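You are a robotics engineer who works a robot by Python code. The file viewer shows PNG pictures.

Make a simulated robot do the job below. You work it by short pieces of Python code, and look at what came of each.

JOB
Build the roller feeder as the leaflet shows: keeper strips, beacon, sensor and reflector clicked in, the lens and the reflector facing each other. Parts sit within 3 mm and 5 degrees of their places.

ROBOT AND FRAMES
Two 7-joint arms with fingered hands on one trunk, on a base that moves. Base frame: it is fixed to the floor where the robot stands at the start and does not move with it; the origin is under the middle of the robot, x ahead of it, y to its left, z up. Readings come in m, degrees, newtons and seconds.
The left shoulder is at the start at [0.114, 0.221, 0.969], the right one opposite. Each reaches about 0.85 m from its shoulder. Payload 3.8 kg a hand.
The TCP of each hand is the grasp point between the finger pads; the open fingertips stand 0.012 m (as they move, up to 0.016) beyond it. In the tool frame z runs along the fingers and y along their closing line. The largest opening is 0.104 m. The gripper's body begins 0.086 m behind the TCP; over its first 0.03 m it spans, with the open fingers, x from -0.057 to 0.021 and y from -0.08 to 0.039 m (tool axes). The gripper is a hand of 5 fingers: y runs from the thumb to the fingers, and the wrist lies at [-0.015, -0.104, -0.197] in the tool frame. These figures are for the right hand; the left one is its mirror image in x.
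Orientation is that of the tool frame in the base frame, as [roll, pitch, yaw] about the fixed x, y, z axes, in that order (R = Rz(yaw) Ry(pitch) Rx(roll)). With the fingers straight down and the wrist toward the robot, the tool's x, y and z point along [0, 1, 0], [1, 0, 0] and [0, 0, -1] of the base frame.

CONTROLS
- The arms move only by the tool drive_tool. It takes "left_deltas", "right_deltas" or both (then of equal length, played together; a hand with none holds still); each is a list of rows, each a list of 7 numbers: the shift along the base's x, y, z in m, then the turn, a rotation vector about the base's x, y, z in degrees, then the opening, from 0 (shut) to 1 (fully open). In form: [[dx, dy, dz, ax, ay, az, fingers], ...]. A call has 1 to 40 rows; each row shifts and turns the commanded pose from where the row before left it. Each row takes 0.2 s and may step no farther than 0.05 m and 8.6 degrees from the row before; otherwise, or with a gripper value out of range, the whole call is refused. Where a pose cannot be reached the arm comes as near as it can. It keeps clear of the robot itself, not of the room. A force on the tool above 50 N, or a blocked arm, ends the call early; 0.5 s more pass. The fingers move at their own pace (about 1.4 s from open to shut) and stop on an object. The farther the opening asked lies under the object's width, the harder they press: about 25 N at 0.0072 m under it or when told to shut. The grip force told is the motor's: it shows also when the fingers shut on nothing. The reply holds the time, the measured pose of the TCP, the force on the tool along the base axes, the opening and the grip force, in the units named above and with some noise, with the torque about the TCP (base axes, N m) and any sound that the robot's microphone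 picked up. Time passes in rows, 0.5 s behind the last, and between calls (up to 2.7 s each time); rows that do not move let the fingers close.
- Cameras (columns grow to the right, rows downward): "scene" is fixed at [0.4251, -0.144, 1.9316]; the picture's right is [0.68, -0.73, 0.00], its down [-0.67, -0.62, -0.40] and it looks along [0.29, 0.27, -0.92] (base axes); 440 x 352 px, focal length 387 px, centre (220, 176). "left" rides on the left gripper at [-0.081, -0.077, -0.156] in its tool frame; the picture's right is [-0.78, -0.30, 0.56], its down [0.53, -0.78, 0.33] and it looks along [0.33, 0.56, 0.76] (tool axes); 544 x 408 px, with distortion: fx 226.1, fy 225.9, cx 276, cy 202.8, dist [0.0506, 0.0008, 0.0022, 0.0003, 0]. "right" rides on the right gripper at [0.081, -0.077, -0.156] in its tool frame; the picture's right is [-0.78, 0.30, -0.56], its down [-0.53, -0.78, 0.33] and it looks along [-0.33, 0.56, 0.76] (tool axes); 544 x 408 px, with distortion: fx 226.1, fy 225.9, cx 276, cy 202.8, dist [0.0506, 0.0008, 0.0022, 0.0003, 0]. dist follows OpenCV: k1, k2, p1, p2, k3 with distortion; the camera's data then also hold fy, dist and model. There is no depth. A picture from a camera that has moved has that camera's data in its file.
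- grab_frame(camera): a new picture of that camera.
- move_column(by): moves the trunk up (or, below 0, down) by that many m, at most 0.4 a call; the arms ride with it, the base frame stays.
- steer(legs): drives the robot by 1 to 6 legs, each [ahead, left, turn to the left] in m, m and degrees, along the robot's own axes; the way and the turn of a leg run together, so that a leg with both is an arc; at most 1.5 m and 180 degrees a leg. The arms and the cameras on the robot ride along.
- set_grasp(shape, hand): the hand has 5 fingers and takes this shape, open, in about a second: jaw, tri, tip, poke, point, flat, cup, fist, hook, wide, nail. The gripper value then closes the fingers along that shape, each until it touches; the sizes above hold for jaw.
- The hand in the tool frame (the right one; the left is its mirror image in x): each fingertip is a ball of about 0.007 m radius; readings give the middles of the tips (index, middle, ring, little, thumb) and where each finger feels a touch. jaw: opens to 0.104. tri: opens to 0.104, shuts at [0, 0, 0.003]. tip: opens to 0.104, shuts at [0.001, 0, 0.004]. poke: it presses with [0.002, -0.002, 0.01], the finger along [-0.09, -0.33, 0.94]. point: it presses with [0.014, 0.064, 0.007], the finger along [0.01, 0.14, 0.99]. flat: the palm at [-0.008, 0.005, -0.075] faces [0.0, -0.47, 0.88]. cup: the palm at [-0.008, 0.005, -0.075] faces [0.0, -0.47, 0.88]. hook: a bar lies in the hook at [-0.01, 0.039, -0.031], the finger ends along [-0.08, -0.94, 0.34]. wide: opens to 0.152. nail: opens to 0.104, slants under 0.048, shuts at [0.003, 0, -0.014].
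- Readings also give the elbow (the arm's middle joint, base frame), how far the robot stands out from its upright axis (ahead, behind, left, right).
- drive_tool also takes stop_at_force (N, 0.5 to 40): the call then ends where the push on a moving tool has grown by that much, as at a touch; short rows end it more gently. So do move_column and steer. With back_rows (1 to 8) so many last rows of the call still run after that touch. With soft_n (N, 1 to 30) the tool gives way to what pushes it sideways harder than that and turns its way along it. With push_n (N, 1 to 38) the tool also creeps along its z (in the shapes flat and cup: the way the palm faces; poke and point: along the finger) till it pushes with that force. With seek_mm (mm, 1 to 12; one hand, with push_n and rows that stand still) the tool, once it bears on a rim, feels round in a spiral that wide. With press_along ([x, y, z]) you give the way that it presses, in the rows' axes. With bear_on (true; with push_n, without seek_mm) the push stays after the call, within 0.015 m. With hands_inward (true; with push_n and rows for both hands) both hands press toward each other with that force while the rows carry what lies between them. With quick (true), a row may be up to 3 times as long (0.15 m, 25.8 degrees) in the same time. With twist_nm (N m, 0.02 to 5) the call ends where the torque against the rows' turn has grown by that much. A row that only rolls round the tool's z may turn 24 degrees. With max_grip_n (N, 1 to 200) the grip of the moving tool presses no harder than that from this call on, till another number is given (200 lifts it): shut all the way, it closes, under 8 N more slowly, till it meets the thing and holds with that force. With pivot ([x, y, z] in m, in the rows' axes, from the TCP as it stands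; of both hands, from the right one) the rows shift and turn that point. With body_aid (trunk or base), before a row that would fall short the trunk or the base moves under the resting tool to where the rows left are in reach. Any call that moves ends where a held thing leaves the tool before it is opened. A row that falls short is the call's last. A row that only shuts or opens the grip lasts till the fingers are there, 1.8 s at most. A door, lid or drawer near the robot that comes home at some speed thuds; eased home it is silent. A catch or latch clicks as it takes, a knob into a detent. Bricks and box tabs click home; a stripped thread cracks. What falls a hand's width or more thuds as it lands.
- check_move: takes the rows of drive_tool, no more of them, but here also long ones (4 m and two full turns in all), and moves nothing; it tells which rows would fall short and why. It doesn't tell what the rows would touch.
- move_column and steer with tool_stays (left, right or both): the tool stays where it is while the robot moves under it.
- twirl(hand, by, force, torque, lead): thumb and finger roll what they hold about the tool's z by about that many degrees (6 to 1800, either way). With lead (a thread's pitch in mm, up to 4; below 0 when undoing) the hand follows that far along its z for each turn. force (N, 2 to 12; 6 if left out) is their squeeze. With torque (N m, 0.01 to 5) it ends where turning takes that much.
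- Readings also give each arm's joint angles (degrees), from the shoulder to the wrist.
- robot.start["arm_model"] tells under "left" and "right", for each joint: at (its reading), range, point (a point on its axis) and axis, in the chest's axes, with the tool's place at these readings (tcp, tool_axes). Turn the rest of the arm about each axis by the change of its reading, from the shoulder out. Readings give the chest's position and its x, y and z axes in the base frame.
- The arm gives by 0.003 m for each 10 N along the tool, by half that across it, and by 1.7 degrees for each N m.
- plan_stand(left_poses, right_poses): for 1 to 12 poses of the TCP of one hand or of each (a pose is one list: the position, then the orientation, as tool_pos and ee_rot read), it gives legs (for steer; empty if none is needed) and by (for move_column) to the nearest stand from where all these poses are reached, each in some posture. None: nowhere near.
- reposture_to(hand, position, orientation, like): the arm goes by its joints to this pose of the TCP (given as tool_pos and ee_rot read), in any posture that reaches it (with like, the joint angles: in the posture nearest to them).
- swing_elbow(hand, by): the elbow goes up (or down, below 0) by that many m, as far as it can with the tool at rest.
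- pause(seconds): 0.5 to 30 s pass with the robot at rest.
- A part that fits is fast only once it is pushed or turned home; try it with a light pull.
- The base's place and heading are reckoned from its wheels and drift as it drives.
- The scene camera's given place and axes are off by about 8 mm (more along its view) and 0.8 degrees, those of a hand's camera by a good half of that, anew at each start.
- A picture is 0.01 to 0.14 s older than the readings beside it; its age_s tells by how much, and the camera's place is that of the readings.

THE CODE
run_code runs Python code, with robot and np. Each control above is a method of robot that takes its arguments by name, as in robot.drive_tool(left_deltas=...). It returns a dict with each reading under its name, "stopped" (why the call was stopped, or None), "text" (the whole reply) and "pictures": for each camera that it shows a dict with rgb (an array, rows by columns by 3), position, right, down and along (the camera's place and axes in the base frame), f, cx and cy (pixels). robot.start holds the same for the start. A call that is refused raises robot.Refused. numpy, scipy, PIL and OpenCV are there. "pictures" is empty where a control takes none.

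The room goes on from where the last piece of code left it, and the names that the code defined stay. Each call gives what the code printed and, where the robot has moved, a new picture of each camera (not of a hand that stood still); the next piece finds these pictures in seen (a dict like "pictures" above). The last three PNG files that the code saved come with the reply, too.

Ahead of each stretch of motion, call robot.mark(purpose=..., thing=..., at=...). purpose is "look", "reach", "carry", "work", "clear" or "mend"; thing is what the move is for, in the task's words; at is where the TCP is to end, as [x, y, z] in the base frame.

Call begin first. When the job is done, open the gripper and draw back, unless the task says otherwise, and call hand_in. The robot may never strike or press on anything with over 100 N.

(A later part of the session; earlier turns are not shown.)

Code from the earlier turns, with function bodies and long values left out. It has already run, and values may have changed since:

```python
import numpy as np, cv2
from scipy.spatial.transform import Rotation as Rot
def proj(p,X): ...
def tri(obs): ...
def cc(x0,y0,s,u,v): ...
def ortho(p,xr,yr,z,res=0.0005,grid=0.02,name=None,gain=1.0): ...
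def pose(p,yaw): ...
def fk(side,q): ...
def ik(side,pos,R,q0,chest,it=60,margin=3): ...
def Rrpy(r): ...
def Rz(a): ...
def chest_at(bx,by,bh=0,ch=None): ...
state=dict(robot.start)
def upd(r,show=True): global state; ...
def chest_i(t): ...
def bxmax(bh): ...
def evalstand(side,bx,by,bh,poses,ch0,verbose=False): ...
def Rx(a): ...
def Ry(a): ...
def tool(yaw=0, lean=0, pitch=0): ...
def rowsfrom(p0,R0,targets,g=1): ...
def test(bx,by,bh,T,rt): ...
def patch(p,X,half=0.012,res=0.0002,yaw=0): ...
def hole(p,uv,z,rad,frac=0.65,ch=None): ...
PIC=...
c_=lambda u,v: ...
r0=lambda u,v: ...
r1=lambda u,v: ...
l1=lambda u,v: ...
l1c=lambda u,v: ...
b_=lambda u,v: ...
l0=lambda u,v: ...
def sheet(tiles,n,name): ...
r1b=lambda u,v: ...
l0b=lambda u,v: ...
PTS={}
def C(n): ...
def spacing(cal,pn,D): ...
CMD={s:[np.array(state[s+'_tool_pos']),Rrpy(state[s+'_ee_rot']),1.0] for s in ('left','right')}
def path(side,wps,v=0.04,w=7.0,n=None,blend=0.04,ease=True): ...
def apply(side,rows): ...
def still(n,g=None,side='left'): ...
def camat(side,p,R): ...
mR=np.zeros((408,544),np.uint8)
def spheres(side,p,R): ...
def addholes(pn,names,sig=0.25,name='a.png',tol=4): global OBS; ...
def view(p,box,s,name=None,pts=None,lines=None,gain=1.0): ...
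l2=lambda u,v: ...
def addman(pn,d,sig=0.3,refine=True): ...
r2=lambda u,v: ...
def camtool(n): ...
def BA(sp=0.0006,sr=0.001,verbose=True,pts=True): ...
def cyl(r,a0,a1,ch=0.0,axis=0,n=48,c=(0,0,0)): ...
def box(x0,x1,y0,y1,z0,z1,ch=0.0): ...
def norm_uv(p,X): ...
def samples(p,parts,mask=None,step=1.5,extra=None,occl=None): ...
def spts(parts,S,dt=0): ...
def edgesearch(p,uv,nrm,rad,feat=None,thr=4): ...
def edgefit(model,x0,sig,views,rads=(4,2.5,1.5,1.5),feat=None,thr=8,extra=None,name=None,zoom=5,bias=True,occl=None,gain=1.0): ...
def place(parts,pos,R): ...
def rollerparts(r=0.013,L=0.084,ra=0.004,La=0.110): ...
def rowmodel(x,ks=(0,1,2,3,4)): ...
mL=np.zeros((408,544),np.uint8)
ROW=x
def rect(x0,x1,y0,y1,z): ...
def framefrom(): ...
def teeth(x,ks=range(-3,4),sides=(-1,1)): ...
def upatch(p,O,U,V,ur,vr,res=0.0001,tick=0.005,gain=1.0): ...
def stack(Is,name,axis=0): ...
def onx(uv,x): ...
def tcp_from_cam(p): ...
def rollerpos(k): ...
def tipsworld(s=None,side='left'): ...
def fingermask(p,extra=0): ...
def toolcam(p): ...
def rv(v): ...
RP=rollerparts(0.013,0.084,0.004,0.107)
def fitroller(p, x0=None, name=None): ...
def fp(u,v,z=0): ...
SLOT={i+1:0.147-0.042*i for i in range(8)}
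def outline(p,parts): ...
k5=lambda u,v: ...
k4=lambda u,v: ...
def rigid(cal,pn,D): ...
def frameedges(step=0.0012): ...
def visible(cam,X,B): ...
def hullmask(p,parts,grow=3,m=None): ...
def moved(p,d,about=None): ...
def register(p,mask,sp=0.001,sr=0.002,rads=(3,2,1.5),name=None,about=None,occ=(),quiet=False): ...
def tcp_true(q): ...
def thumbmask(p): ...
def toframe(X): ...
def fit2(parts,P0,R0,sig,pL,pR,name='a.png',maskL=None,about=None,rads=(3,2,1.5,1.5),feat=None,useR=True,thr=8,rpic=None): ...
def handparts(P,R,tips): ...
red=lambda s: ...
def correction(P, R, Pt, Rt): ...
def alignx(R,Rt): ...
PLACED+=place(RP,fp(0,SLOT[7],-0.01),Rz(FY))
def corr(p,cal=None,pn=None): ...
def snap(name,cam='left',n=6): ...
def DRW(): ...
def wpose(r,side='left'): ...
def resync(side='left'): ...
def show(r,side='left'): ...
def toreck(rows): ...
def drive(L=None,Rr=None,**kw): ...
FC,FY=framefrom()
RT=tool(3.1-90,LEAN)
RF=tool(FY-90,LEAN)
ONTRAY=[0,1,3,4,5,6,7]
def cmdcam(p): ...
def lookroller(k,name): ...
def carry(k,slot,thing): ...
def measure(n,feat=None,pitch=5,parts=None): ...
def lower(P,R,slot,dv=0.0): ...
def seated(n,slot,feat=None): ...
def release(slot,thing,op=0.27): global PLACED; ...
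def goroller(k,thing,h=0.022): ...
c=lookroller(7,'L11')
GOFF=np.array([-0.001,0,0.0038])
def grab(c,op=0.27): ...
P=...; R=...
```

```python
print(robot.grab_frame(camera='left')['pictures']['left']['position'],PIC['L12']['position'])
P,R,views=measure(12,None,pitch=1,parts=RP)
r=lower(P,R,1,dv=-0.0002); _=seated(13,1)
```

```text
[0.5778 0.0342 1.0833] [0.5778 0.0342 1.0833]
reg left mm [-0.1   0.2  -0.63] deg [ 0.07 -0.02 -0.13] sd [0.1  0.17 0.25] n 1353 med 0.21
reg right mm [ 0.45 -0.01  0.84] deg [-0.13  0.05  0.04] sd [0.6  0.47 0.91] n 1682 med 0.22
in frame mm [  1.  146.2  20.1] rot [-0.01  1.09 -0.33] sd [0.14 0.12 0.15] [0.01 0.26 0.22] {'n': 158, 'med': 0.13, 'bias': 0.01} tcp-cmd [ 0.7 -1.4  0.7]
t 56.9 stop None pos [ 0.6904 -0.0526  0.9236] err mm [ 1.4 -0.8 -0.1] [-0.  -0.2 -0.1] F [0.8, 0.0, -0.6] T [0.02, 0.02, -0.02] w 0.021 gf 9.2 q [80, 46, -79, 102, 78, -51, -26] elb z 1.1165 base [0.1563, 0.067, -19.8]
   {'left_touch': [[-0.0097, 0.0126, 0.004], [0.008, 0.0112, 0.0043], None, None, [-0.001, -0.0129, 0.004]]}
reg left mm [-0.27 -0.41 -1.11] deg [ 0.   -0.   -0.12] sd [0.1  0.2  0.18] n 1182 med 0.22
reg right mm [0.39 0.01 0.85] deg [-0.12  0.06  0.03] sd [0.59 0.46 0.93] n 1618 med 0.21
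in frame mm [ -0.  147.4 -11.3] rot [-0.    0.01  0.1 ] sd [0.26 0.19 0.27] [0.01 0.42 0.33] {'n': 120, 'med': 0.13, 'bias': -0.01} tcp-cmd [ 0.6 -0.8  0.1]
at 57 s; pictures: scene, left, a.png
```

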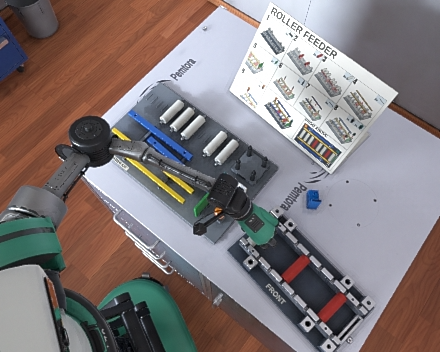

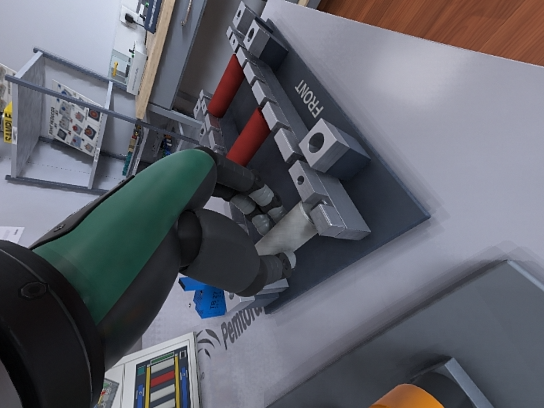

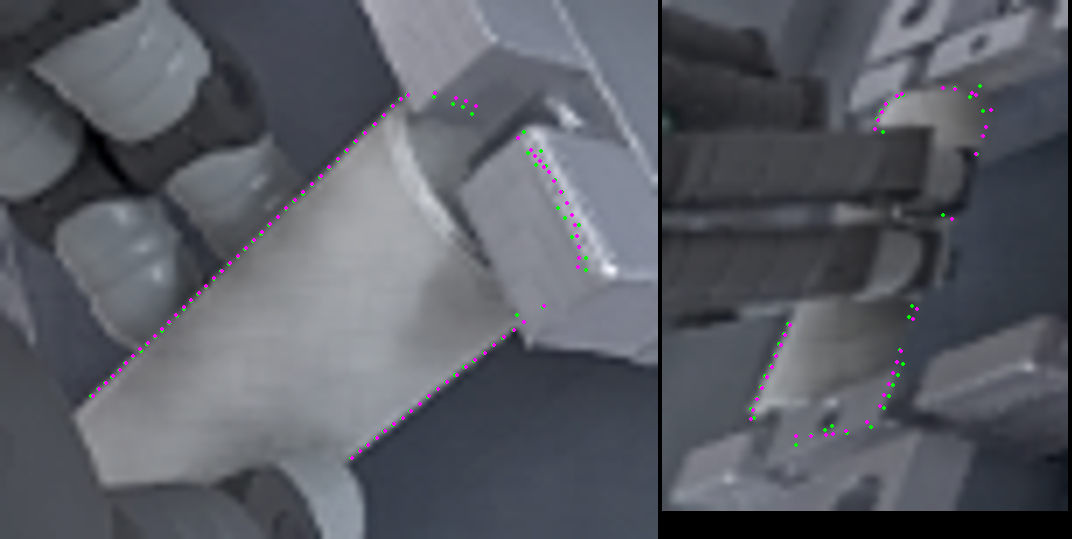

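```python
def carry(k,slot,thing):
    g=CMD['left'][0].copy(); tgt=fp(0,SLOT[slot],0.02)+GOFF
    robot.mark(purpose='carry',thing=thing,at=(fp(0,SLOT[slot],-0.01)+GOFF).tolist())
    rows=path('left',[(g+[0,0,0.085],RT),([0.775,min(0.17,g[1]-0.04),1.015],RT),(tgt+[0.008,0.025,0.055],RF),(tgt,RF)],v=0.04,blend=0.045)
    ONTRAY.remove(k); return drive(rows+still(1))
def fetch(k,slot,n):
    r=goroller(k,'white roller'); c=lookroller(k,'L%d'%n)
    if np.linalg.norm(c-rollerpos(k))>0.003: print('check'); return
    if not grab(c): print('no grip'); return
    r=carry(k,slot,'white roller'); return measure(n+1,None,pitch=2,parts=RP)
r=release(1,'white roller'); out=fetch(3,2,14)
```

```text
t 58.2 stop None pos [ 0.6903 -0.0526  0.924 ] err mm [ 1.3 -0.8  0.3] [-0.  -0.2 -0. ] F [0.02, -0.11, -0.3] T [0.0, -0.03, -0.04] w 0.0273 gf 0.0 q [80, 46, -79, 102, 78, -51, -26] elb z 1.1175 base [0.1563, 0.067, -19.8]
t 61.4 stop None pos [0.8113 0.3153 0.9198] err mm [ 0.5 -0.9 -0.1] [ 0.  -0.1  0.1] F [1.1, 0.2, 0.2] T [0.02, 0.04, 0.0] w 0.0275 gf 0.0 q [70, 78, -69, 77, 120, -60, -85] elb z 1.1481 base [0.1563, 0.067, -19.8]
roller seen - expected mm [-1.   0.3  0.4] 2.96 {'n': 278, 'med': 0.07, 'bias': 0.03}
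t 63.0 stop None pos [0.8093 0.3164 0.8979] err mm [-0.5 -0.1 -0.4] [ 0.  -0.2  0.1] F [0.1, 0.0, -0.5] T [-0.01, 0.01, -0.02] w 0.0275 gf 0.0 q [68, 77, -70, 76, 120, -58, -87] elb z 1.1416 base [0.1563, 0.067, -19.8]
t 64.1 stop None pos [0.8093 0.3164 0.8977] err mm [-0.5 -0.1 -0.6] [ 0.  -0.2  0.1] F [-0.11, -0.19, -0.07] T [0.0, 0.0, -0.01] w 0.0235 gf 8.7 q [68, 77, -70, 76, 120, -58, -87] elb z 1.1416 base [0.1563, 0.067, -19.8]
   {'left_touch': [[-0.0076, 0.0131, 0.0028], [0.0084, 0.0117, 0.0038], None, None, [-0.0006, -0.0119, 0.0041]]}
t 67.8 stop None pos [ 0.687  -0.0958  0.954 ] err mm [ 1.1 -1.5 -0.1] [-0.  -0.2  0.2] F [-0.2, -0.2, -0.5] T [0.03, 0.02, -0.03] w 0.0228 gf 9.0 q [85, 38, -80, 97, 80, -54, -23] elb z 1.129 base [0.1563, 0.067, -19.8]
   {'left_touch': [[-0.0081, 0.0125, 0.0043], [0.0093, 0.0138, 0.004], None, None, [0.0003, -0.0123, 0.0038]]}
reg left mm [-0.35 -0.66 -1.51] deg [ 0.03  0.05 -0.2 ] sd [0.07 0.09 0.13] n 1340 med 0.21
reg right mm [ 0.19 -0.09  0.47] deg [-0.09  0.01  0.04] sd [0.55 0.48 0.78] n 1414 med 0.22
in frame mm [  2.3 103.6  18.9] rot [0.18 0.13 0.12] sd [0.14 0.13 0.17] [0.01 0.31 0.24] {'n': 148, 'med': 0.1, 'bias': 0.02} tcp-cmd [ 1.1 -0.9 -0.3]
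at 68 s; pictures: scene, left, a.png
```

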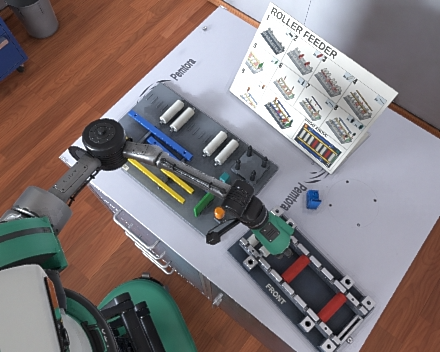

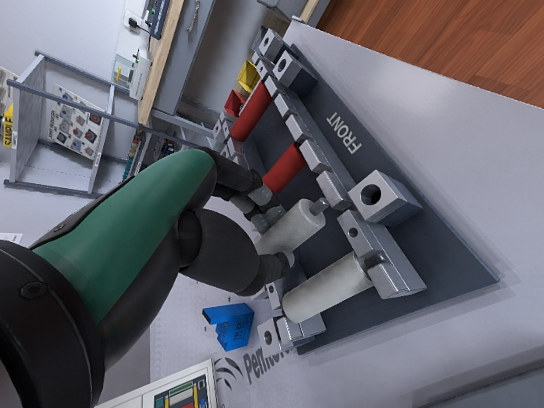

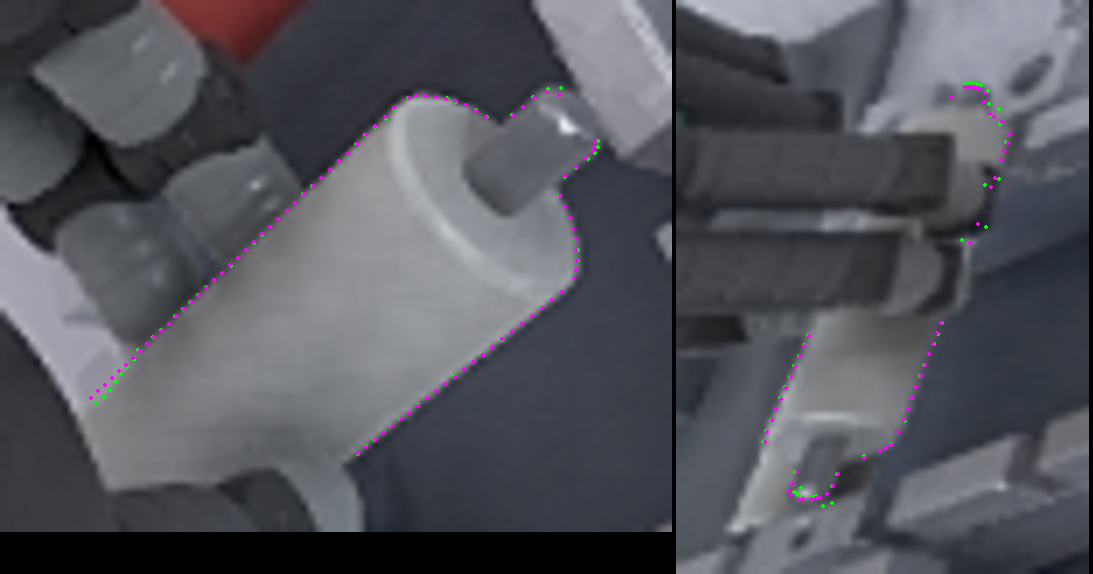

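```python
def lower(P,R,slot,dv=0.0,z=-0.0102,roll=0):
    Rt=rv(Rz(FY)@[roll,0,0])@alignx(R,Rz(FY))
    a,Ra=correction(P,R,fp(0,SLOT[slot]+dv,0.008),Rt); b,_=correction(P,R,fp(0,SLOT[slot]+dv,z),Rt)
    return drive(path('left',[(a,Ra),(b,Ra)],v=0.005,w=3,blend=0.002),stop_at_force=4)
r=lower(out[0],out[1],2); s=seated(16,2)
if r['stopped'] is None and toframe(s[0])[2]<-0.007:
    r=release(2,'white roller'); out=fetch(4,3,17)
```

```text
t 69.7 stop None pos [ 0.6835 -0.0935  0.9267] err mm [-0.2 -0.8  1.7] [-0.1  0.  -0.2] F [0.3, -0.2, 0.1] T [0.01, 0.02, 0.03] w 0.0228 gf 8.9 q [82, 39, -81, 97, 78, -51, -24] elb z 1.1158 base [0.1563, 0.067, -19.8]
   {'left_touch': [[-0.0078, 0.0137, 0.0043], [0.0087, 0.0117, 0.0035], None, None, [0.0001, -0.0118, 0.0037]]}
reg left mm [-0.66  0.03 -0.56] deg [ 0.    0.1  -0.16] sd [0.07 0.09 0.1 ] n 1192 med 0.22
reg right mm [ 0.14 -0.16  0.55] deg [-0.1   0.01  0.03] sd [0.55 0.49 0.82] n 1364 med 0.23
in frame mm [ -3.2 105.5  -9.6] rot [-0.11  1.1  -0.19] sd [0.21 0.15 0.2 ] [0.01 0.41 0.33] {'n': 120, 'med': 0.1, 'bias': 0.05} tcp-cmd [ 0.8 -0.2  0.5]
t 70.8 stop None pos [ 0.6836 -0.0938  0.9265] err mm [-0.1 -1.1  1.5] [-0.1  0.  -0.2] F [0.16, -0.18, -0.13] T [-0.01, 0.02, -0.02] w 0.0267 gf 0.0 q [82, 39, -81, 97, 78, -51, -24] elb z 1.1158 base [0.1563, 0.067, -19.8]
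   {'left_touch': [None, None, None, None, [-0.0027, -0.0293, 0.0051]]}
t 74.5 stop None pos [0.8077 0.3597 0.9208] err mm [-0.7 -0.4  0.9] [-0.2 -0.1 -0.2] F [-0.6, 0.9, 0.1] T [-0.01, -0.03, -0.01] w 0.0289 gf 0.0 q [69, 80, -68, 73, 123, -64, -91] elb z 1.151 base [0.1563, 0.067, -19.8]
roller seen - expected mm [-0.2  0.3 -1. ] 3.02 {'n': 278, 'med': 0.07, 'bias': 0.05}
t 76.1 stop None pos [0.8092 0.3605 0.8973] err mm [1.  0.1 0.4] [-0.1 -0.1 -0.2] F [-1.0, -0.1, 0.8] T [0.02, 0.01, -0.02] w 0.0289 gf 0.1 q [67, 79, -68, 71, 125, -61, -94] elb z 1.1428 base [0.1563, 0.067, -19.8]
t 77.2 stop None pos [0.8091 0.3608 0.8975] err mm [0.9 0.4 0.6] [-0.1 -0.1 -0.2] F [0.07, 0.29, 0.29] T [0.0, 0.01, -0.01] w 0.0218 gf 9.5 q [67, 79, -68, 71, 125, -61, -94] elb z 1.1428 base [0.1563, 0.0671, -19.8]
   {'left_touch': [[-0.008, 0.0131, 0.0037], [0.0083, 0.0123, 0.0045], None, None, [-0.0004, -0.0119, 0.0045]]}
t 81.4 stop None pos [ 0.6821 -0.1363  0.9554] err mm [ 0.3 -0.2  1.3] [-0.2 -0.1 -0.1] F [0.1, -0.5, -0.5] T [0.0, 0.02, -0.02] w 0.0212 gf 9.3 q [85, 31, -80, 91, 78, -54, -21] elb z 1.1279 base [0.1563, 0.067, -19.8]
   {'left_touch': [[-0.0086, 0.0137, 0.0049], [0.0085, 0.0133, 0.0042], None, None, [-0.0007, -0.012, 0.0033]]}
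reg left mm [ 0.23 -0.14  0.23] deg [ 0.08  0.   -0.04] sd [0.05 0.05 0.09] n 1327 med 0.23
reg right mm [ 0.01 -0.19  0.54] deg [-0.1  -0.02  0.05] sd [0.58 0.53 0.85] n 1199 med 0.24
in frame mm [-0.3 61.  17.7] rot [-0.09  3.4  -2.56] sd [0.22 0.17 0.24] [0.01 0.45 0.32] {'n': 145, 'med': 0.21, 'bias': 0.04} tcp-cmd [ 0.9 -0.5 -0. ]
at 81 s; pictures: scene, left, a.png
```

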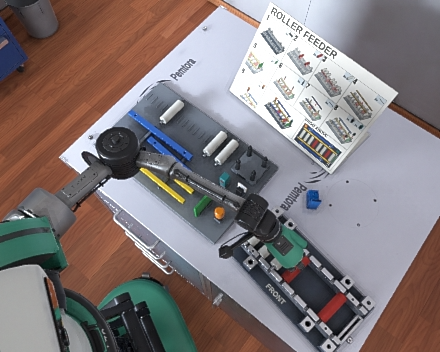

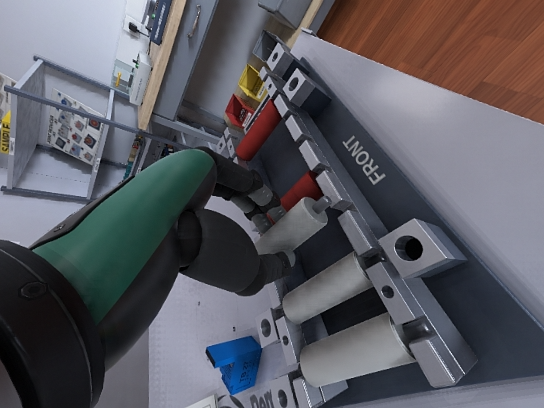

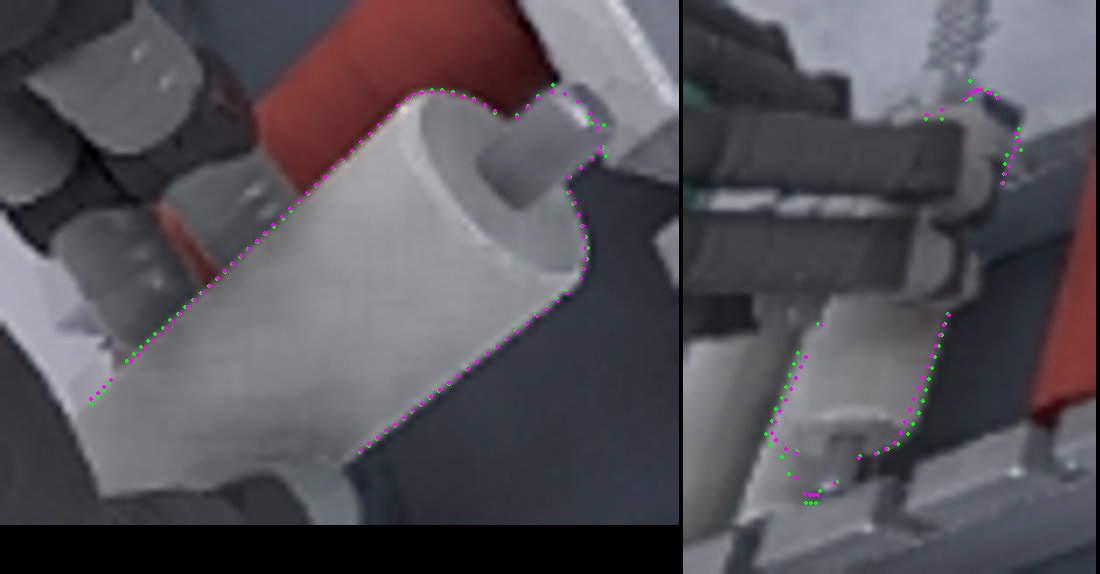

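```python
def refit(views,P0,R0,sig,parts=RP,rads=(3,2,1.5,1.5),whites=()):
    (qL,m1),(qR,m2)=views
    wh=[V for s in whites for V in place(RP[:1],fp(0,SLOT[s],-0.011),Rz(FY))]
    vs=[(qL,m1),(qR,hullmask(qR,wh,2,m2))]
    x,sd,info=edgefit(lambda x:place(parts,P0+x[:3],rv(x[3:6])@R0),np.zeros(6),sig,vs,rads=rads,name='a.png',zoom=7,gain=1.4)
    P=P0+x[:3];R=rv(x[3:6])@R0
    print('in frame mm',(toframe(P)*1000).round(1),'rot',Rot.from_matrix(Rz(-FY)@R).as_rotvec(degrees=True).round(2),'sd',(sd[:3]*1000).round(2),sd[3:].round(2),info)
    return P,R,views
out=refit(out[2],fp(0.0005,0.0625,0.019),Rz(FY)@Ry(1),[.002,.001,.002,0.01,4,1.0],whites=(1,2))
qL,qR=out[2][0][0],out[2][1][0]; W=place(RP,out[0],out[1])
c=proj(qR,out[0])[0]
stack([view(qR,(c[0]-35,c[1]-40,c[0]+35,c[1]+45),10,lines=outline(qR,W),gain=1.2),view(qL,(245,185,340,275),9,lines=outline(qL,W),gain=1.4)],'b.png',1)
```

```text
in frame mm [ 0.4 61.4 18.2] rot [ 0.11 -0.09 -0.33] sd [0.17 0.19 0.27] [0.01 0.56 0.38] {'n': 120, 'med': 0.12, 'bias': 0.07}
at 81 s; pictures: a.png, b.png
```

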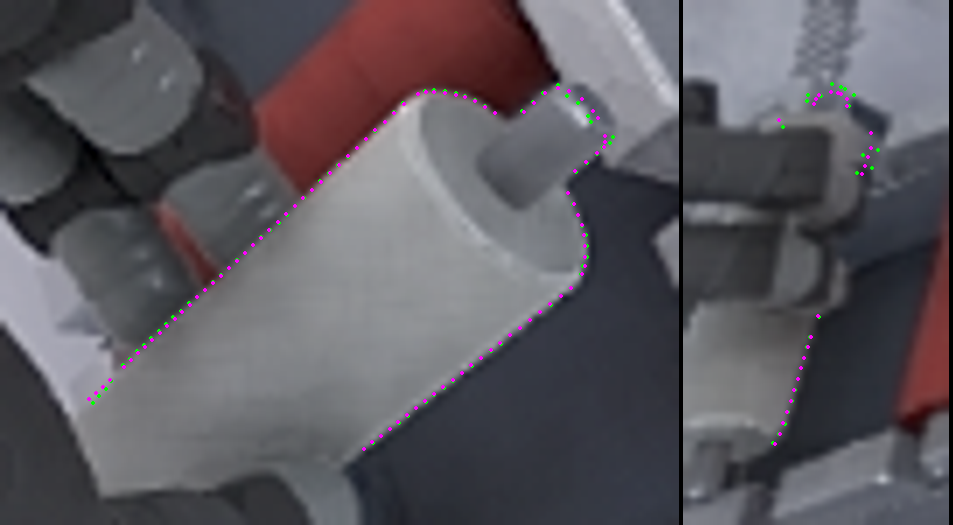

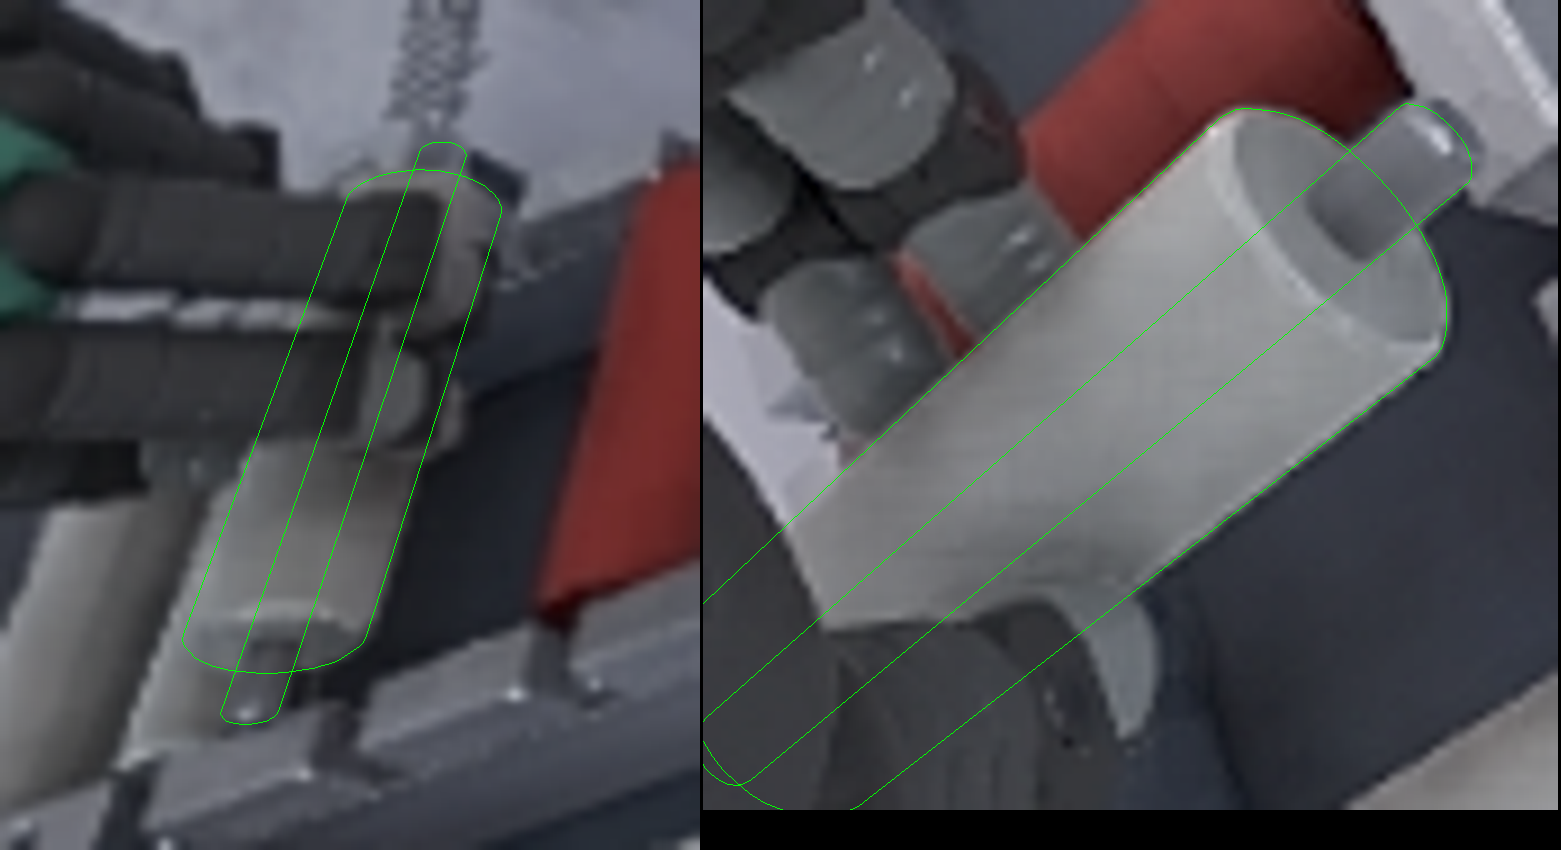

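```python
RP=rollerparts(0.013,0.084,0.004,0.109)
r=lower(out[0],out[1],3,z=-0.0075); s=seated(19,3)
```

```text
t 83.4 stop None pos [ 0.6813 -0.1353  0.9288] err mm [-0.3 -0.8  0.4] [-0.1 -0.1  0. ] F [-0.1, -0.3, -1.1] T [0.01, -0.03, -0.02] w 0.0217 gf 9.2 q [84, 32, -83, 91, 76, -51, -20] elb z 1.1217 base [0.1563, 0.067, -19.8]
   {'left_touch': [[-0.0084, 0.0129, 0.0042], [0.0092, 0.0128, 0.0039], None, None, [-0.0012, -0.012, 0.0043]]}
reg left mm [-0.76 -0.23 -0.36] deg [ 0.04  0.01 -0.22] sd [0.05 0.05 0.08] n 1221 med 0.23
reg right mm [ 0.08 -0.25  0.42] deg [-0.09 -0.01  0.05] sd [0.58 0.52 0.8 ] n 1117 med 0.24
in frame mm [-2.8 63.3 -6.7] rot [ 0.05 -0.52 -0.83] sd [0.27 0.22 0.31] [0.01 0.65 0.48] {'n': 124, 'med': 0.12, 'bias': 0.01} tcp-cmd [ 1.  -0.4  0.4]
at 83 s; pictures: scene, left, a.png
```

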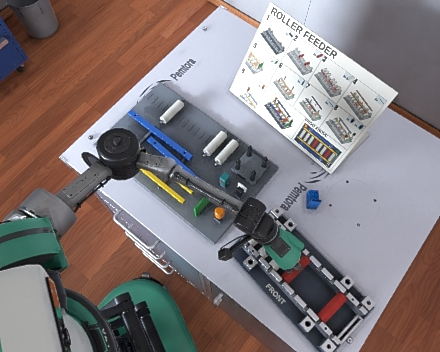

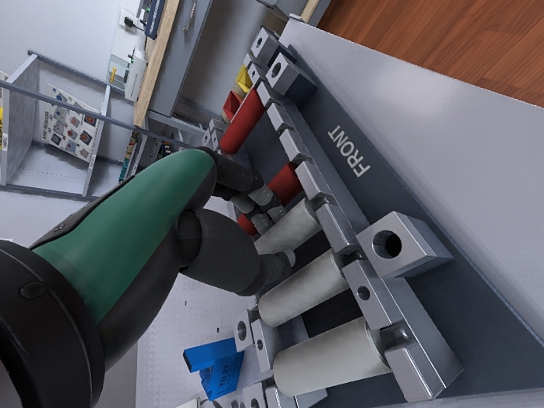

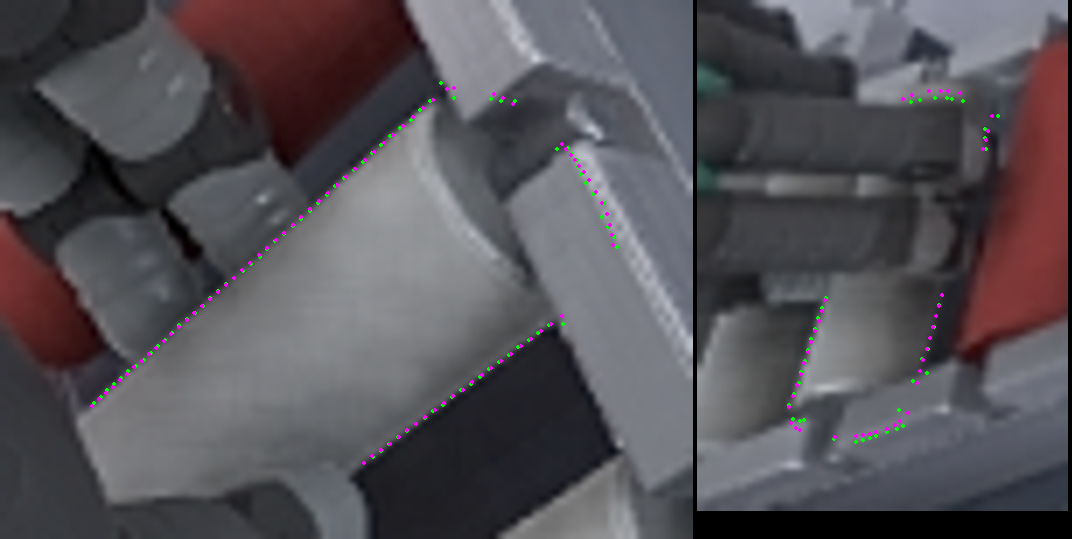

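```python
WH=[1,2,3]
def fetch(k,slot,n):
    r=goroller(k,'white roller'); c=lookroller(k,'L%d'%n)
    if np.linalg.norm(c-rollerpos(k))>0.003: print('check'); return
    if not grab(c): print('no grip'); return
    r=carry(k,slot,'white roller'); o=measure(n+1,None,pitch=0.5,parts=RP)
    return refit(o[2],CMD['left'][0]-GOFF-[0,0,0.001],Rz(FY)@Ry(0.5),[.002,.001,.002,0.01,4,1.0],whites=WH)
r=release(3,'white roller',0.26); out=fetch(5,5,20)
```

```text
t 84.3 stop None pos [ 0.6813 -0.1349  0.9292] err mm [-0.3 -0.4  0.8] [-0.1 -0.1  0. ] F [0.18, -0.7, -0.34] T [-0.01, 0.01, 0.02] w 0.0265 gf 0.0 q [84, 32, -83, 91, 76, -51, -20] elb z 1.1223 base [0.1563, 0.0671, -19.8]
t 88.3 stop None pos [0.8083 0.4034 0.9217] err mm [ 2.2 -0.7  1.8] [-0.3 -0.  -0.2] F [0.1, 0.1, 0.1] T [0.01, -0.04, 0.02] w 0.0286 gf 0.0 q [71, 81, -70, 66, 127, -67, -98] elb z 1.153 base [0.1563, 0.067, -19.8]
roller seen - expected mm [-0.8 -0.3 -1.1] 3.0 {'n': 108, 'med': 0.07, 'bias': 0.05}
t 89.9 stop None pos [0.8055 0.403  0.8977] err mm [ 0.2 -0.7  0.9] [-0.2 -0.  -0.2] F [-0.5, 0.1, 0.5] T [-0.01, 0.03, -0.01] w 0.0286 gf 0.1 q [68, 80, -71, 65, 129, -65, -100] elb z 1.1459 base [0.1563, 0.067, -19.8]
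t 91.0 stop None pos [0.8057 0.4032 0.8979] err mm [ 0.4 -0.5  1.1] [-0.2 -0.  -0.2] F [0.01, 0.09, 0.03] T [0.03, 0.0, -0.03] w 0.0249 gf 9.1 q [68, 80, -71, 65, 129, -65, -100] elb z 1.1459 base [0.1563, 0.067, -19.8]
   {'left_touch': [[-0.0084, 0.0119, 0.0038], [0.0082, 0.0125, 0.0039], None, None, [-0.0012, -0.0115, 0.0025]]}
t 95.6 stop None pos [ 0.6737 -0.2199  0.9562] err mm [-0.1 -0.2  2.1] [0.  0.  0.1] F [-0.3, -0.2, -0.1] T [0.0, 0.0, -0.03] w 0.0245 gf 8.6 q [88, 15, -83, 76, 78, -53, -20] elb z 1.1365 base [0.1563, 0.0671, -19.8]
   {'left_touch': [[-0.0097, 0.013, 0.0031], [0.0075, 0.0132, 0.0038], None, None, [-0.0013, -0.0117, 0.0036]]}
reg left mm [-0.24 -0.22 -0.62] deg [ 0.02 -0.51 -0.07] sd [0.07 0.11 0.14] n 720 med 0.2
reg right mm [ 0.   -0.18  0.3 ] deg [-0.09 -0.01  0.04] sd [0.58 0.52 0.76] n 1027 med 0.25
in frame mm [  1.  -21.8  21.2] rot [-0.08  1.35  0.33] sd [0.15 0.19 0.29] [0.01 0.49 0.33] {'n': 136, 'med': 0.1, 'bias': 0.02} tcp-cmd [ 0.9 -0.3  1.5]
in frame mm [  1.1 -22.   21.1] rot [-0.09  1.43  0.19] sd [0.16 0.19 0.29] [0.01 0.51 0.34] {'n': 132, 'med': 0.1, 'bias': 0.06}
at 96 s; pictures: scene, left, a.png
```

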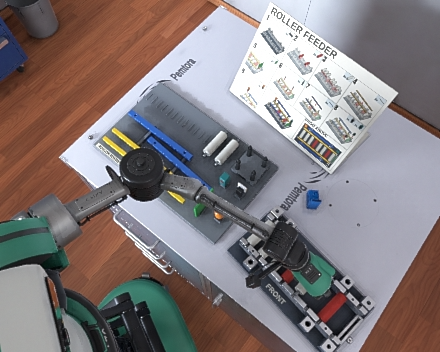

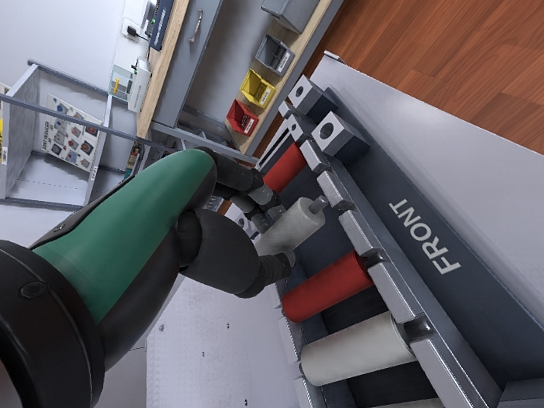

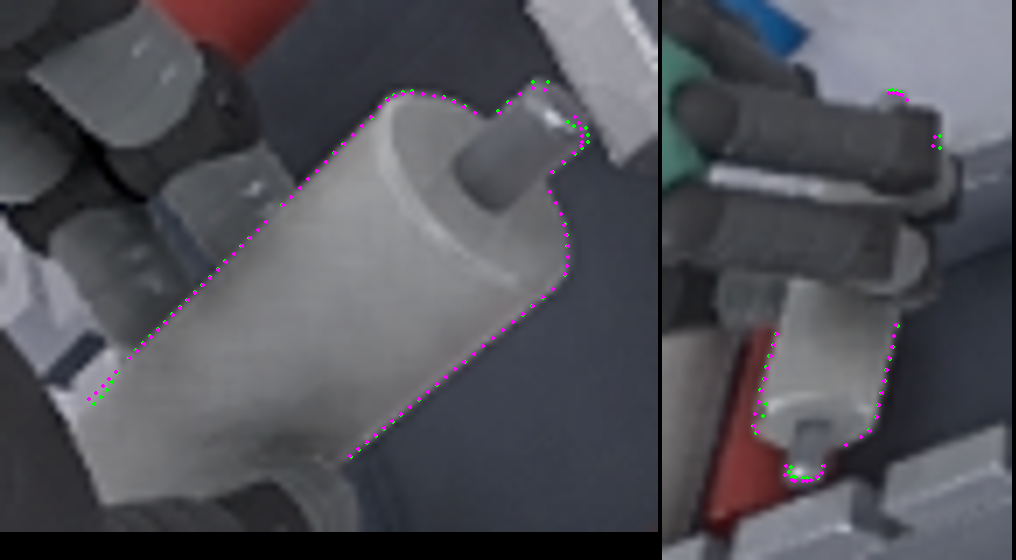

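```python
r=lower(out[0],out[1],5,z=-0.0095); s=seated(22,5)
if r['stopped'] is None and toframe(s[0])[2]<-0.006:
    r=release(5,'white roller',0.265); WH.append(5); out=fetch(0,6,23)
```

```text
t 97.8 stop None pos [ 0.6748 -0.2184  0.9241] err mm [2.1 0.3 0.6] [0.1 0.1 0.3] F [-1.3, -0.3, -0.2] T [0.01, -0.01, -0.03] w 0.0245 gf 8.9 q [86, 15, -85, 76, 74, -50, -19] elb z 1.126 base [0.1563, 0.067, -19.8]
   {'left_touch': [[-0.0088, 0.0137, 0.0029], [0.0084, 0.0135, 0.0042], None, None, [0.0001, -0.0127, 0.0028]]}
reg left mm [ 0.21 -0.35  1.44] deg [ 0.19 -0.53 -0.06] sd [0.09 0.11 0.13] n 623 med 0.19
reg right mm [ 0.08 -0.21  0.31] deg [-0.08 -0.02  0.05] sd [0.6  0.52 0.76] n 973 med 0.25
in frame mm [ -0.7 -21.1  -9.3] rot [ 0.   -0.04  0.14] sd [0.27 0.31 0.43] [0.01 0.88 0.64] {'n': 111, 'med': 0.1, 'bias': 0.04} tcp-cmd [ 1.7 -0.4  1.7]
t 98.5 stop None pos [ 0.6745 -0.2185  0.9244] err mm [1.8 0.2 0.9] [0.1 0.1 0.3] F [0.03, 0.33, -0.37] T [0.03, 0.02, -0.01] w 0.0265 gf 0.0 q [86, 15, -85, 76, 74, -50, -19] elb z 1.127 base [0.1563, 0.067, -19.8]
t 102.1 stop None pos [0.8173 0.1827 0.9222] err mm [-0.6 -1.7  2.3] [-0.   0.  -0.1] F [0.7, 0.3, 0.2] T [0.02, 0.03, -0.03] w 0.0288 gf 0.1 q [76, 66, -73, 82, 107, -54, -66] elb z 1.1349 base [0.1563, 0.067, -19.8]
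roller seen - expected mm [-2.3  1.7  0.9] 3.06 {'n': 279, 'med': 0.08, 'bias': -0.23}
check
at 102 s; pictures: scene, left, a.png
```

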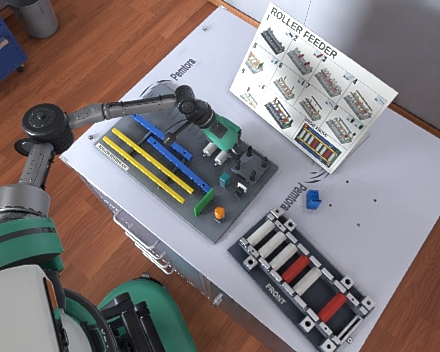

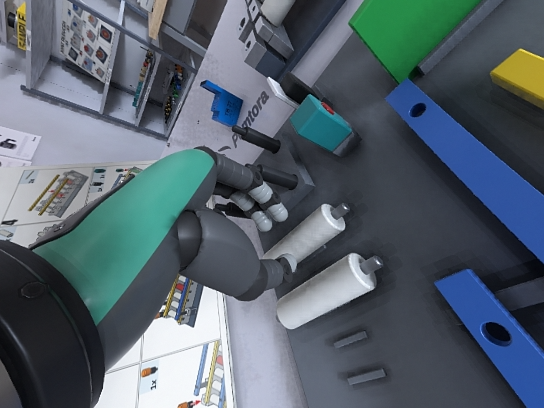

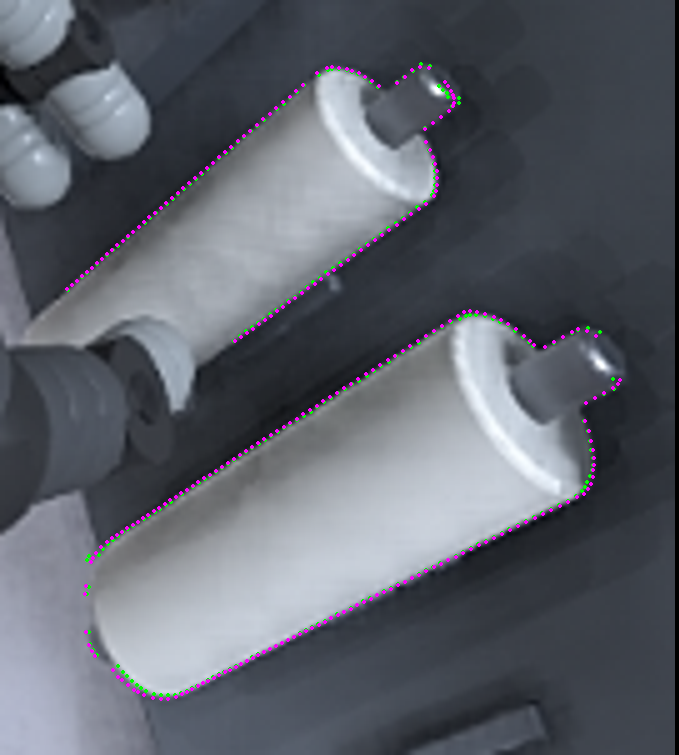

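```python
ROW[8]=0.109
p=PIC['L23']; off=wpose(state)[0]-CMD['left'][0]
x,sd,info=edgefit(lambda x:rowmodel(np.r_[x,ROW[4:]],(0,1)),np.r_[ROW[:3]-off,ROW[3]],[.002,.002,.002,0.3],[(cmdcam(p),fingermask(p))],name='a.png',bias=False)
c=x[:3]+Rz(x[3])@[0,-2*0.044,0]; print((c-rollerpos(0))*1000,info)
def postparts(rb=0.006,rp=0.003,hp=0.012,hb=0.04): return [cyl(rb,-hp-hb,-hp,0.0005,axis=2,n=24),cyl(rp,-hp-0.001,0,0.0005,axis=2,n=16)]
POST={}
for k in('post_FL','post_FR','post_BL','post_BR'):
    vs=[(C(n),fingermask(PIC[n])) for n in('L2','L3','L4')]+[(C('L1'),mL),(C('L0'),mL),(C('R0'),mR)]
    x,sd,info=edgefit(lambda x:place(postparts(*x[3:6],hb=0.03),x[:3],np.eye(3)),[*PTS[k]+[0,0,0.001],0.006,0.003,0.012],[.002,.002,.003,.001,.001,.003],vs,rads=(2.5,2,1.5),name='b.png' if k=='post_FR' else None,zoom=7,gain=1.5); POST[k]=x; print(k,x,info)
view(cmdcam(p),(200,100,330,250),8,'c.png',gain=1.5)
```

```text
[-1.7377  1.5069  0.1102] {'n': 289, 'med': 0.16, 'bias': -0.0}
post_FL [0.8027 0.1263 0.9491 0.0068 0.0034 0.0134] {'n': 190, 'med': 0.12, 'bias': -0.02}
post_FR [0.8056 0.0716 0.9491 0.0069 0.0033 0.0135] {'n': 199, 'med': 0.14, 'bias': -0.01}
post_BL [0.8575 0.1292 0.9489 0.0068 0.0034 0.0135] {'n': 128, 'med': 0.1, 'bias': 0.01}
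post_BR [0.8605 0.0744 0.9491 0.0069 0.0034 0.0133] {'n': 184, 'med': 0.11, 'bias': -0.01}
at 102 s; pictures: a.png, b.png, c.png
```

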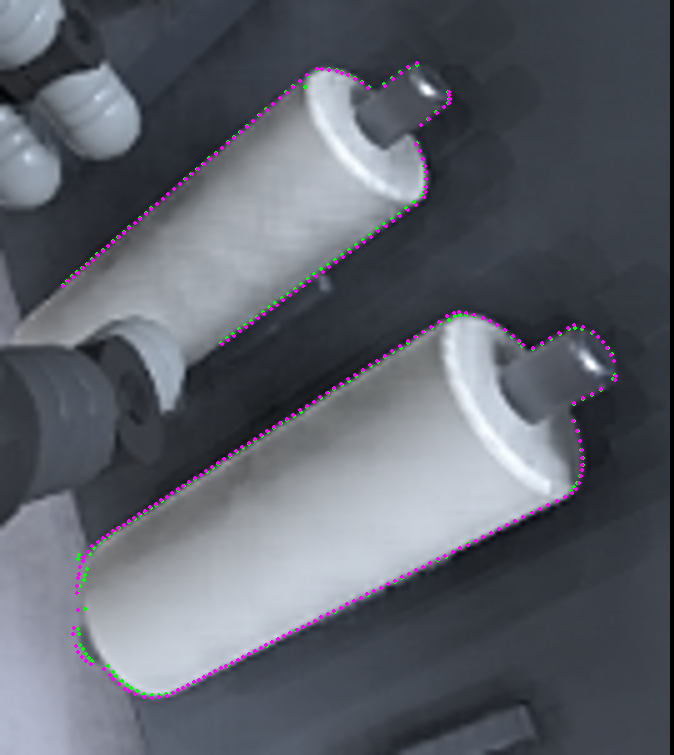

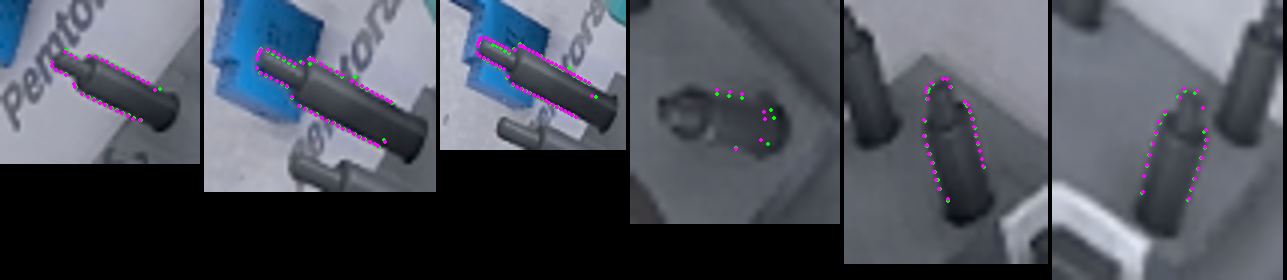

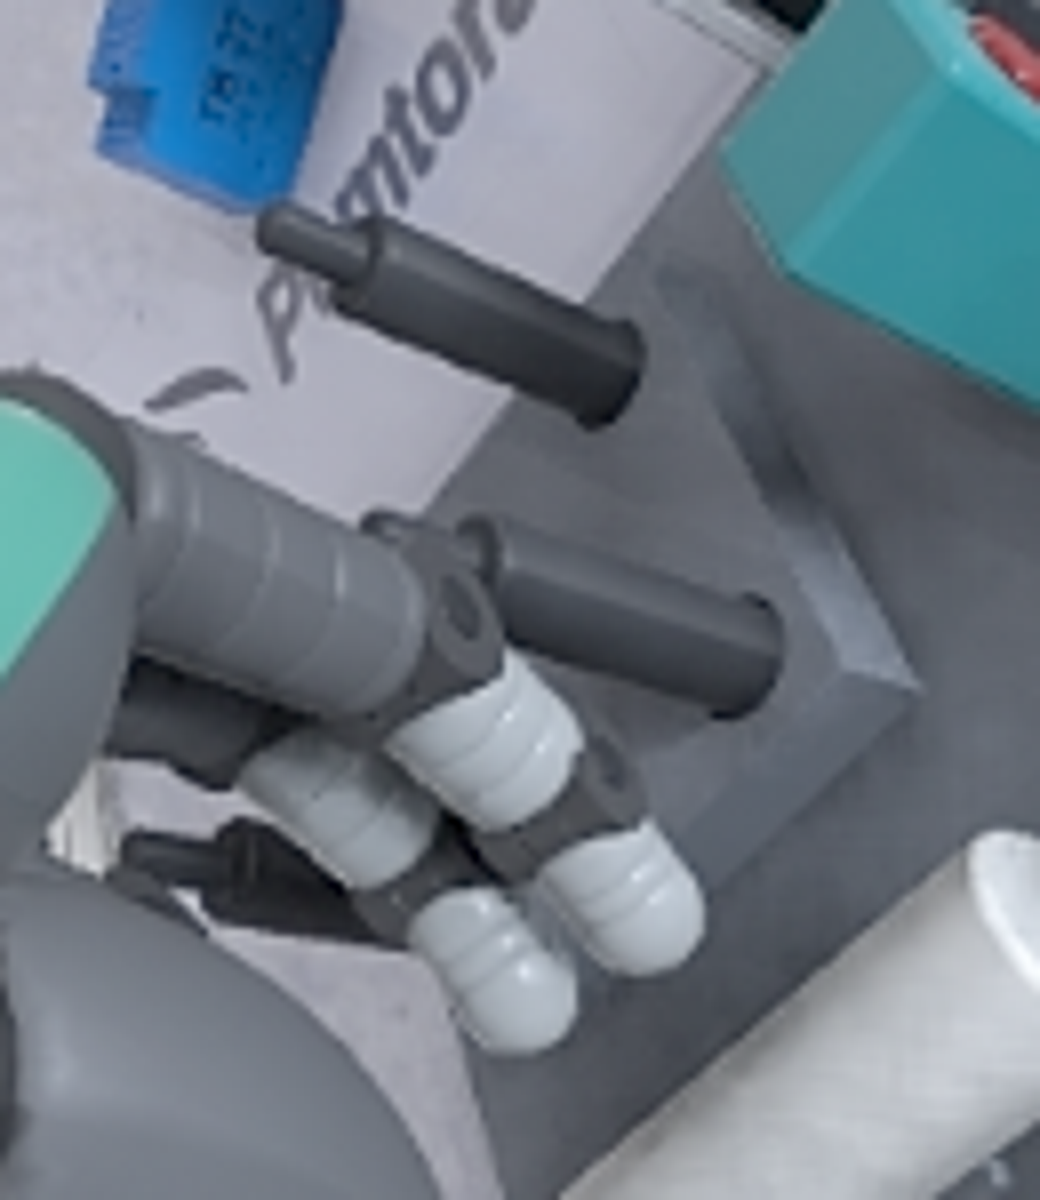

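```python
PP=postparts(0.0069,0.0034,0.0135,0.03)
x,sd,info=edgefit(lambda x:place(PP,POST['post_FR'][:3]+x,np.eye(3))+place(PP,POST['post_FL'][:3]+x,np.eye(3)),np.zeros(3),[.002,.002,.002],[(cmdcam(p),fingermask(p))],name='b.png'); print('posts seen-exp',x*1000,sd*1000,info)
for k in(0,1):
    x,sd,info=edgefit(lambda x:place(RP,x[:3],Rz(x[3])),np.r_[rollerpos(k)-off,3.1],[.002,.002,.0007,0.5],[(cmdcam(p),fingermask(p))],name='a.png' if k==0 else None,bias=False); print(k,(x[:3]-rollerpos(k))*1000,x[3],sd*1000,info)
    if k==0: c=x[:3]
```

```text
posts seen-exp [-0.7994  0.7015 -2.167 ] [0.4912 0.787  0.511 ] {'n': 85, 'med': 0.07, 'bias': -0.0}
0 [-0.4866  0.4526 -2.107 ] 2.9613648709316043 [  0.2529   0.2605   0.4845 152.255 ] {'n': 102, 'med': 0.06, 'bias': 0.0}
1 [-0.6346  1.3499 -1.9368] 3.0669973363990004 [ 0.1523  0.0511  0.2404 65.1927] {'n': 183, 'med': 0.11, 'bias': 0.0}
at 102 s; pictures: b.png, a.png
```

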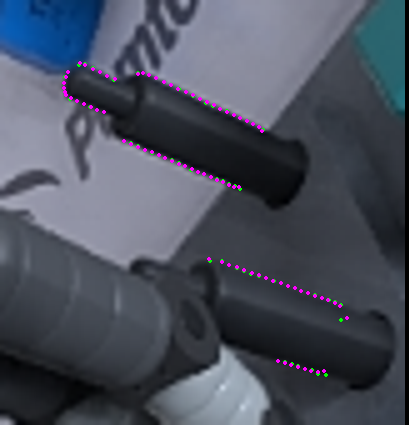

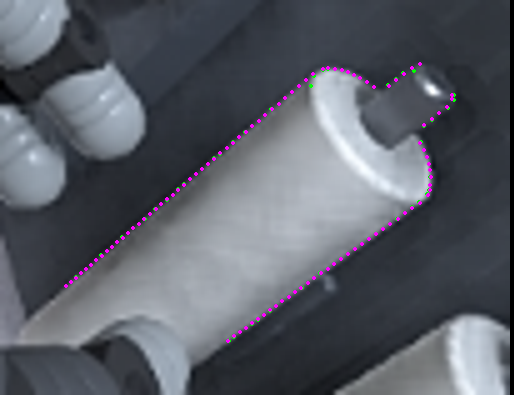

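```python
RT0=RT; RT=Rx(-4)@RT0
GOFF=np.array([0.001,0.0003,0.0045])
c2=c+[0,0,0.0008]
r=drive(path('left',[(CMD['left'][0]+[0.001,0.0005,-0.003],RT,0.265),(c2+GOFF,RT,0.265)],v=0.005,w=4,blend=0.002),stop_at_force=3)
if r['stopped'] is None:
    r=drive(still(1,0.15),max_grip_n=9)
    g=CMD['left'][0].copy(); tgt=fp(0,SLOT[6],0.02)+GOFF
    robot.mark(purpose='carry',thing='white roller',at=(fp(0,SLOT[6],-0.01)+GOFF).tolist())
    rows=path('left',[(g+[0,0.004,0.125],RT),([0.765,0.05,1.02],RT0),(tgt+[0.008,0.025,0.055],RF),(tgt,RF)],v=0.04,blend=0.04)
    ONTRAY.remove(0); r=drive(rows+still(1)); o=measure(24,None,pitch=1,parts=RP)
    out=refit(o[2],CMD['left'][0]-GOFF-[0,0,0.0005],Rz(FY)@Ry(1),[.002,.001,.002,0.01,4,1.0],whites=WH)
RT=RT0
```

```text
t 104.0 stop None pos [0.8199 0.1844 0.8982] err mm [ 0.5 -0.8  0.9] [-0.1 -0.3 -0. ] F [0.6, -0.2, -0.2] T [0.02, 0.0, 0.02] w 0.0288 gf 0.0 q [72, 66, -72, 80, 112, -50, -72] elb z 1.1241 base [0.1563, 0.067, -19.8]
t 105.1 stop None pos [0.8199 0.1845 0.8982] err mm [ 0.5 -0.7  0.9] [-0.1 -0.3 -0. ] F [-0.15, -0.3, 0.25] T [-0.01, 0.0, -0.02] w 0.0225 gf 8.8 q [72, 66, -72, 80, 112, -50, -72] elb z 1.1241 base [0.1563, 0.067, -19.8]
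   {'left_touch': [[-0.0096, 0.0125, 0.0034], [0.0095, 0.0125, 0.0034], None, None, [0.0002, -0.0132, 0.0045]]}
t 109.1 stop None pos [ 0.6724 -0.2631  0.9566] err mm [ 0.7 -1.9  1.8] [ 0.1 -0.   0. ] F [1.4, 0.8, -0.6] T [-0.01, 0.01, 0.0] w 0.0207 gf 9.2 q [89, 6, -83, 65, 79, -52, -22] elb z 1.1433 base [0.1563, 0.0671, -19.8]
   {'left_touch': [[-0.0093, 0.0118, 0.0043], [0.0079, 0.0119, 0.0049], None, None, [0.0003, -0.0126, 0.0044]]}
reg left mm [-0.58 -0.2   0.03] deg [ 0.43 -0.03  0.01] sd [0.07 0.13 0.16] n 631 med 0.2
reg right mm [-0.25 -0.05  0.37] deg [-0.09 -0.01  0.01] sd [0.61 0.51 0.79] n 890 med 0.23
in frame mm [  1.3 -63.1  20.7] rot [ 0.03  0.7  -0.37] sd [0.15 0.2  0.31] [0.01 0.56 0.37] {'n': 142, 'med': 0.09, 'bias': 0.1} tcp-cmd [ 0.5 -1.2  1.8]
in frame mm [  1.3 -63.2  20.5] rot [-0.02  1.23 -0.73] sd [0.18 0.28 0.43] [0.01 0.89 0.56] {'n': 110, 'med': 0.07, 'bias': 0.14}
at 109 s; pictures: scene, left, a.png
```

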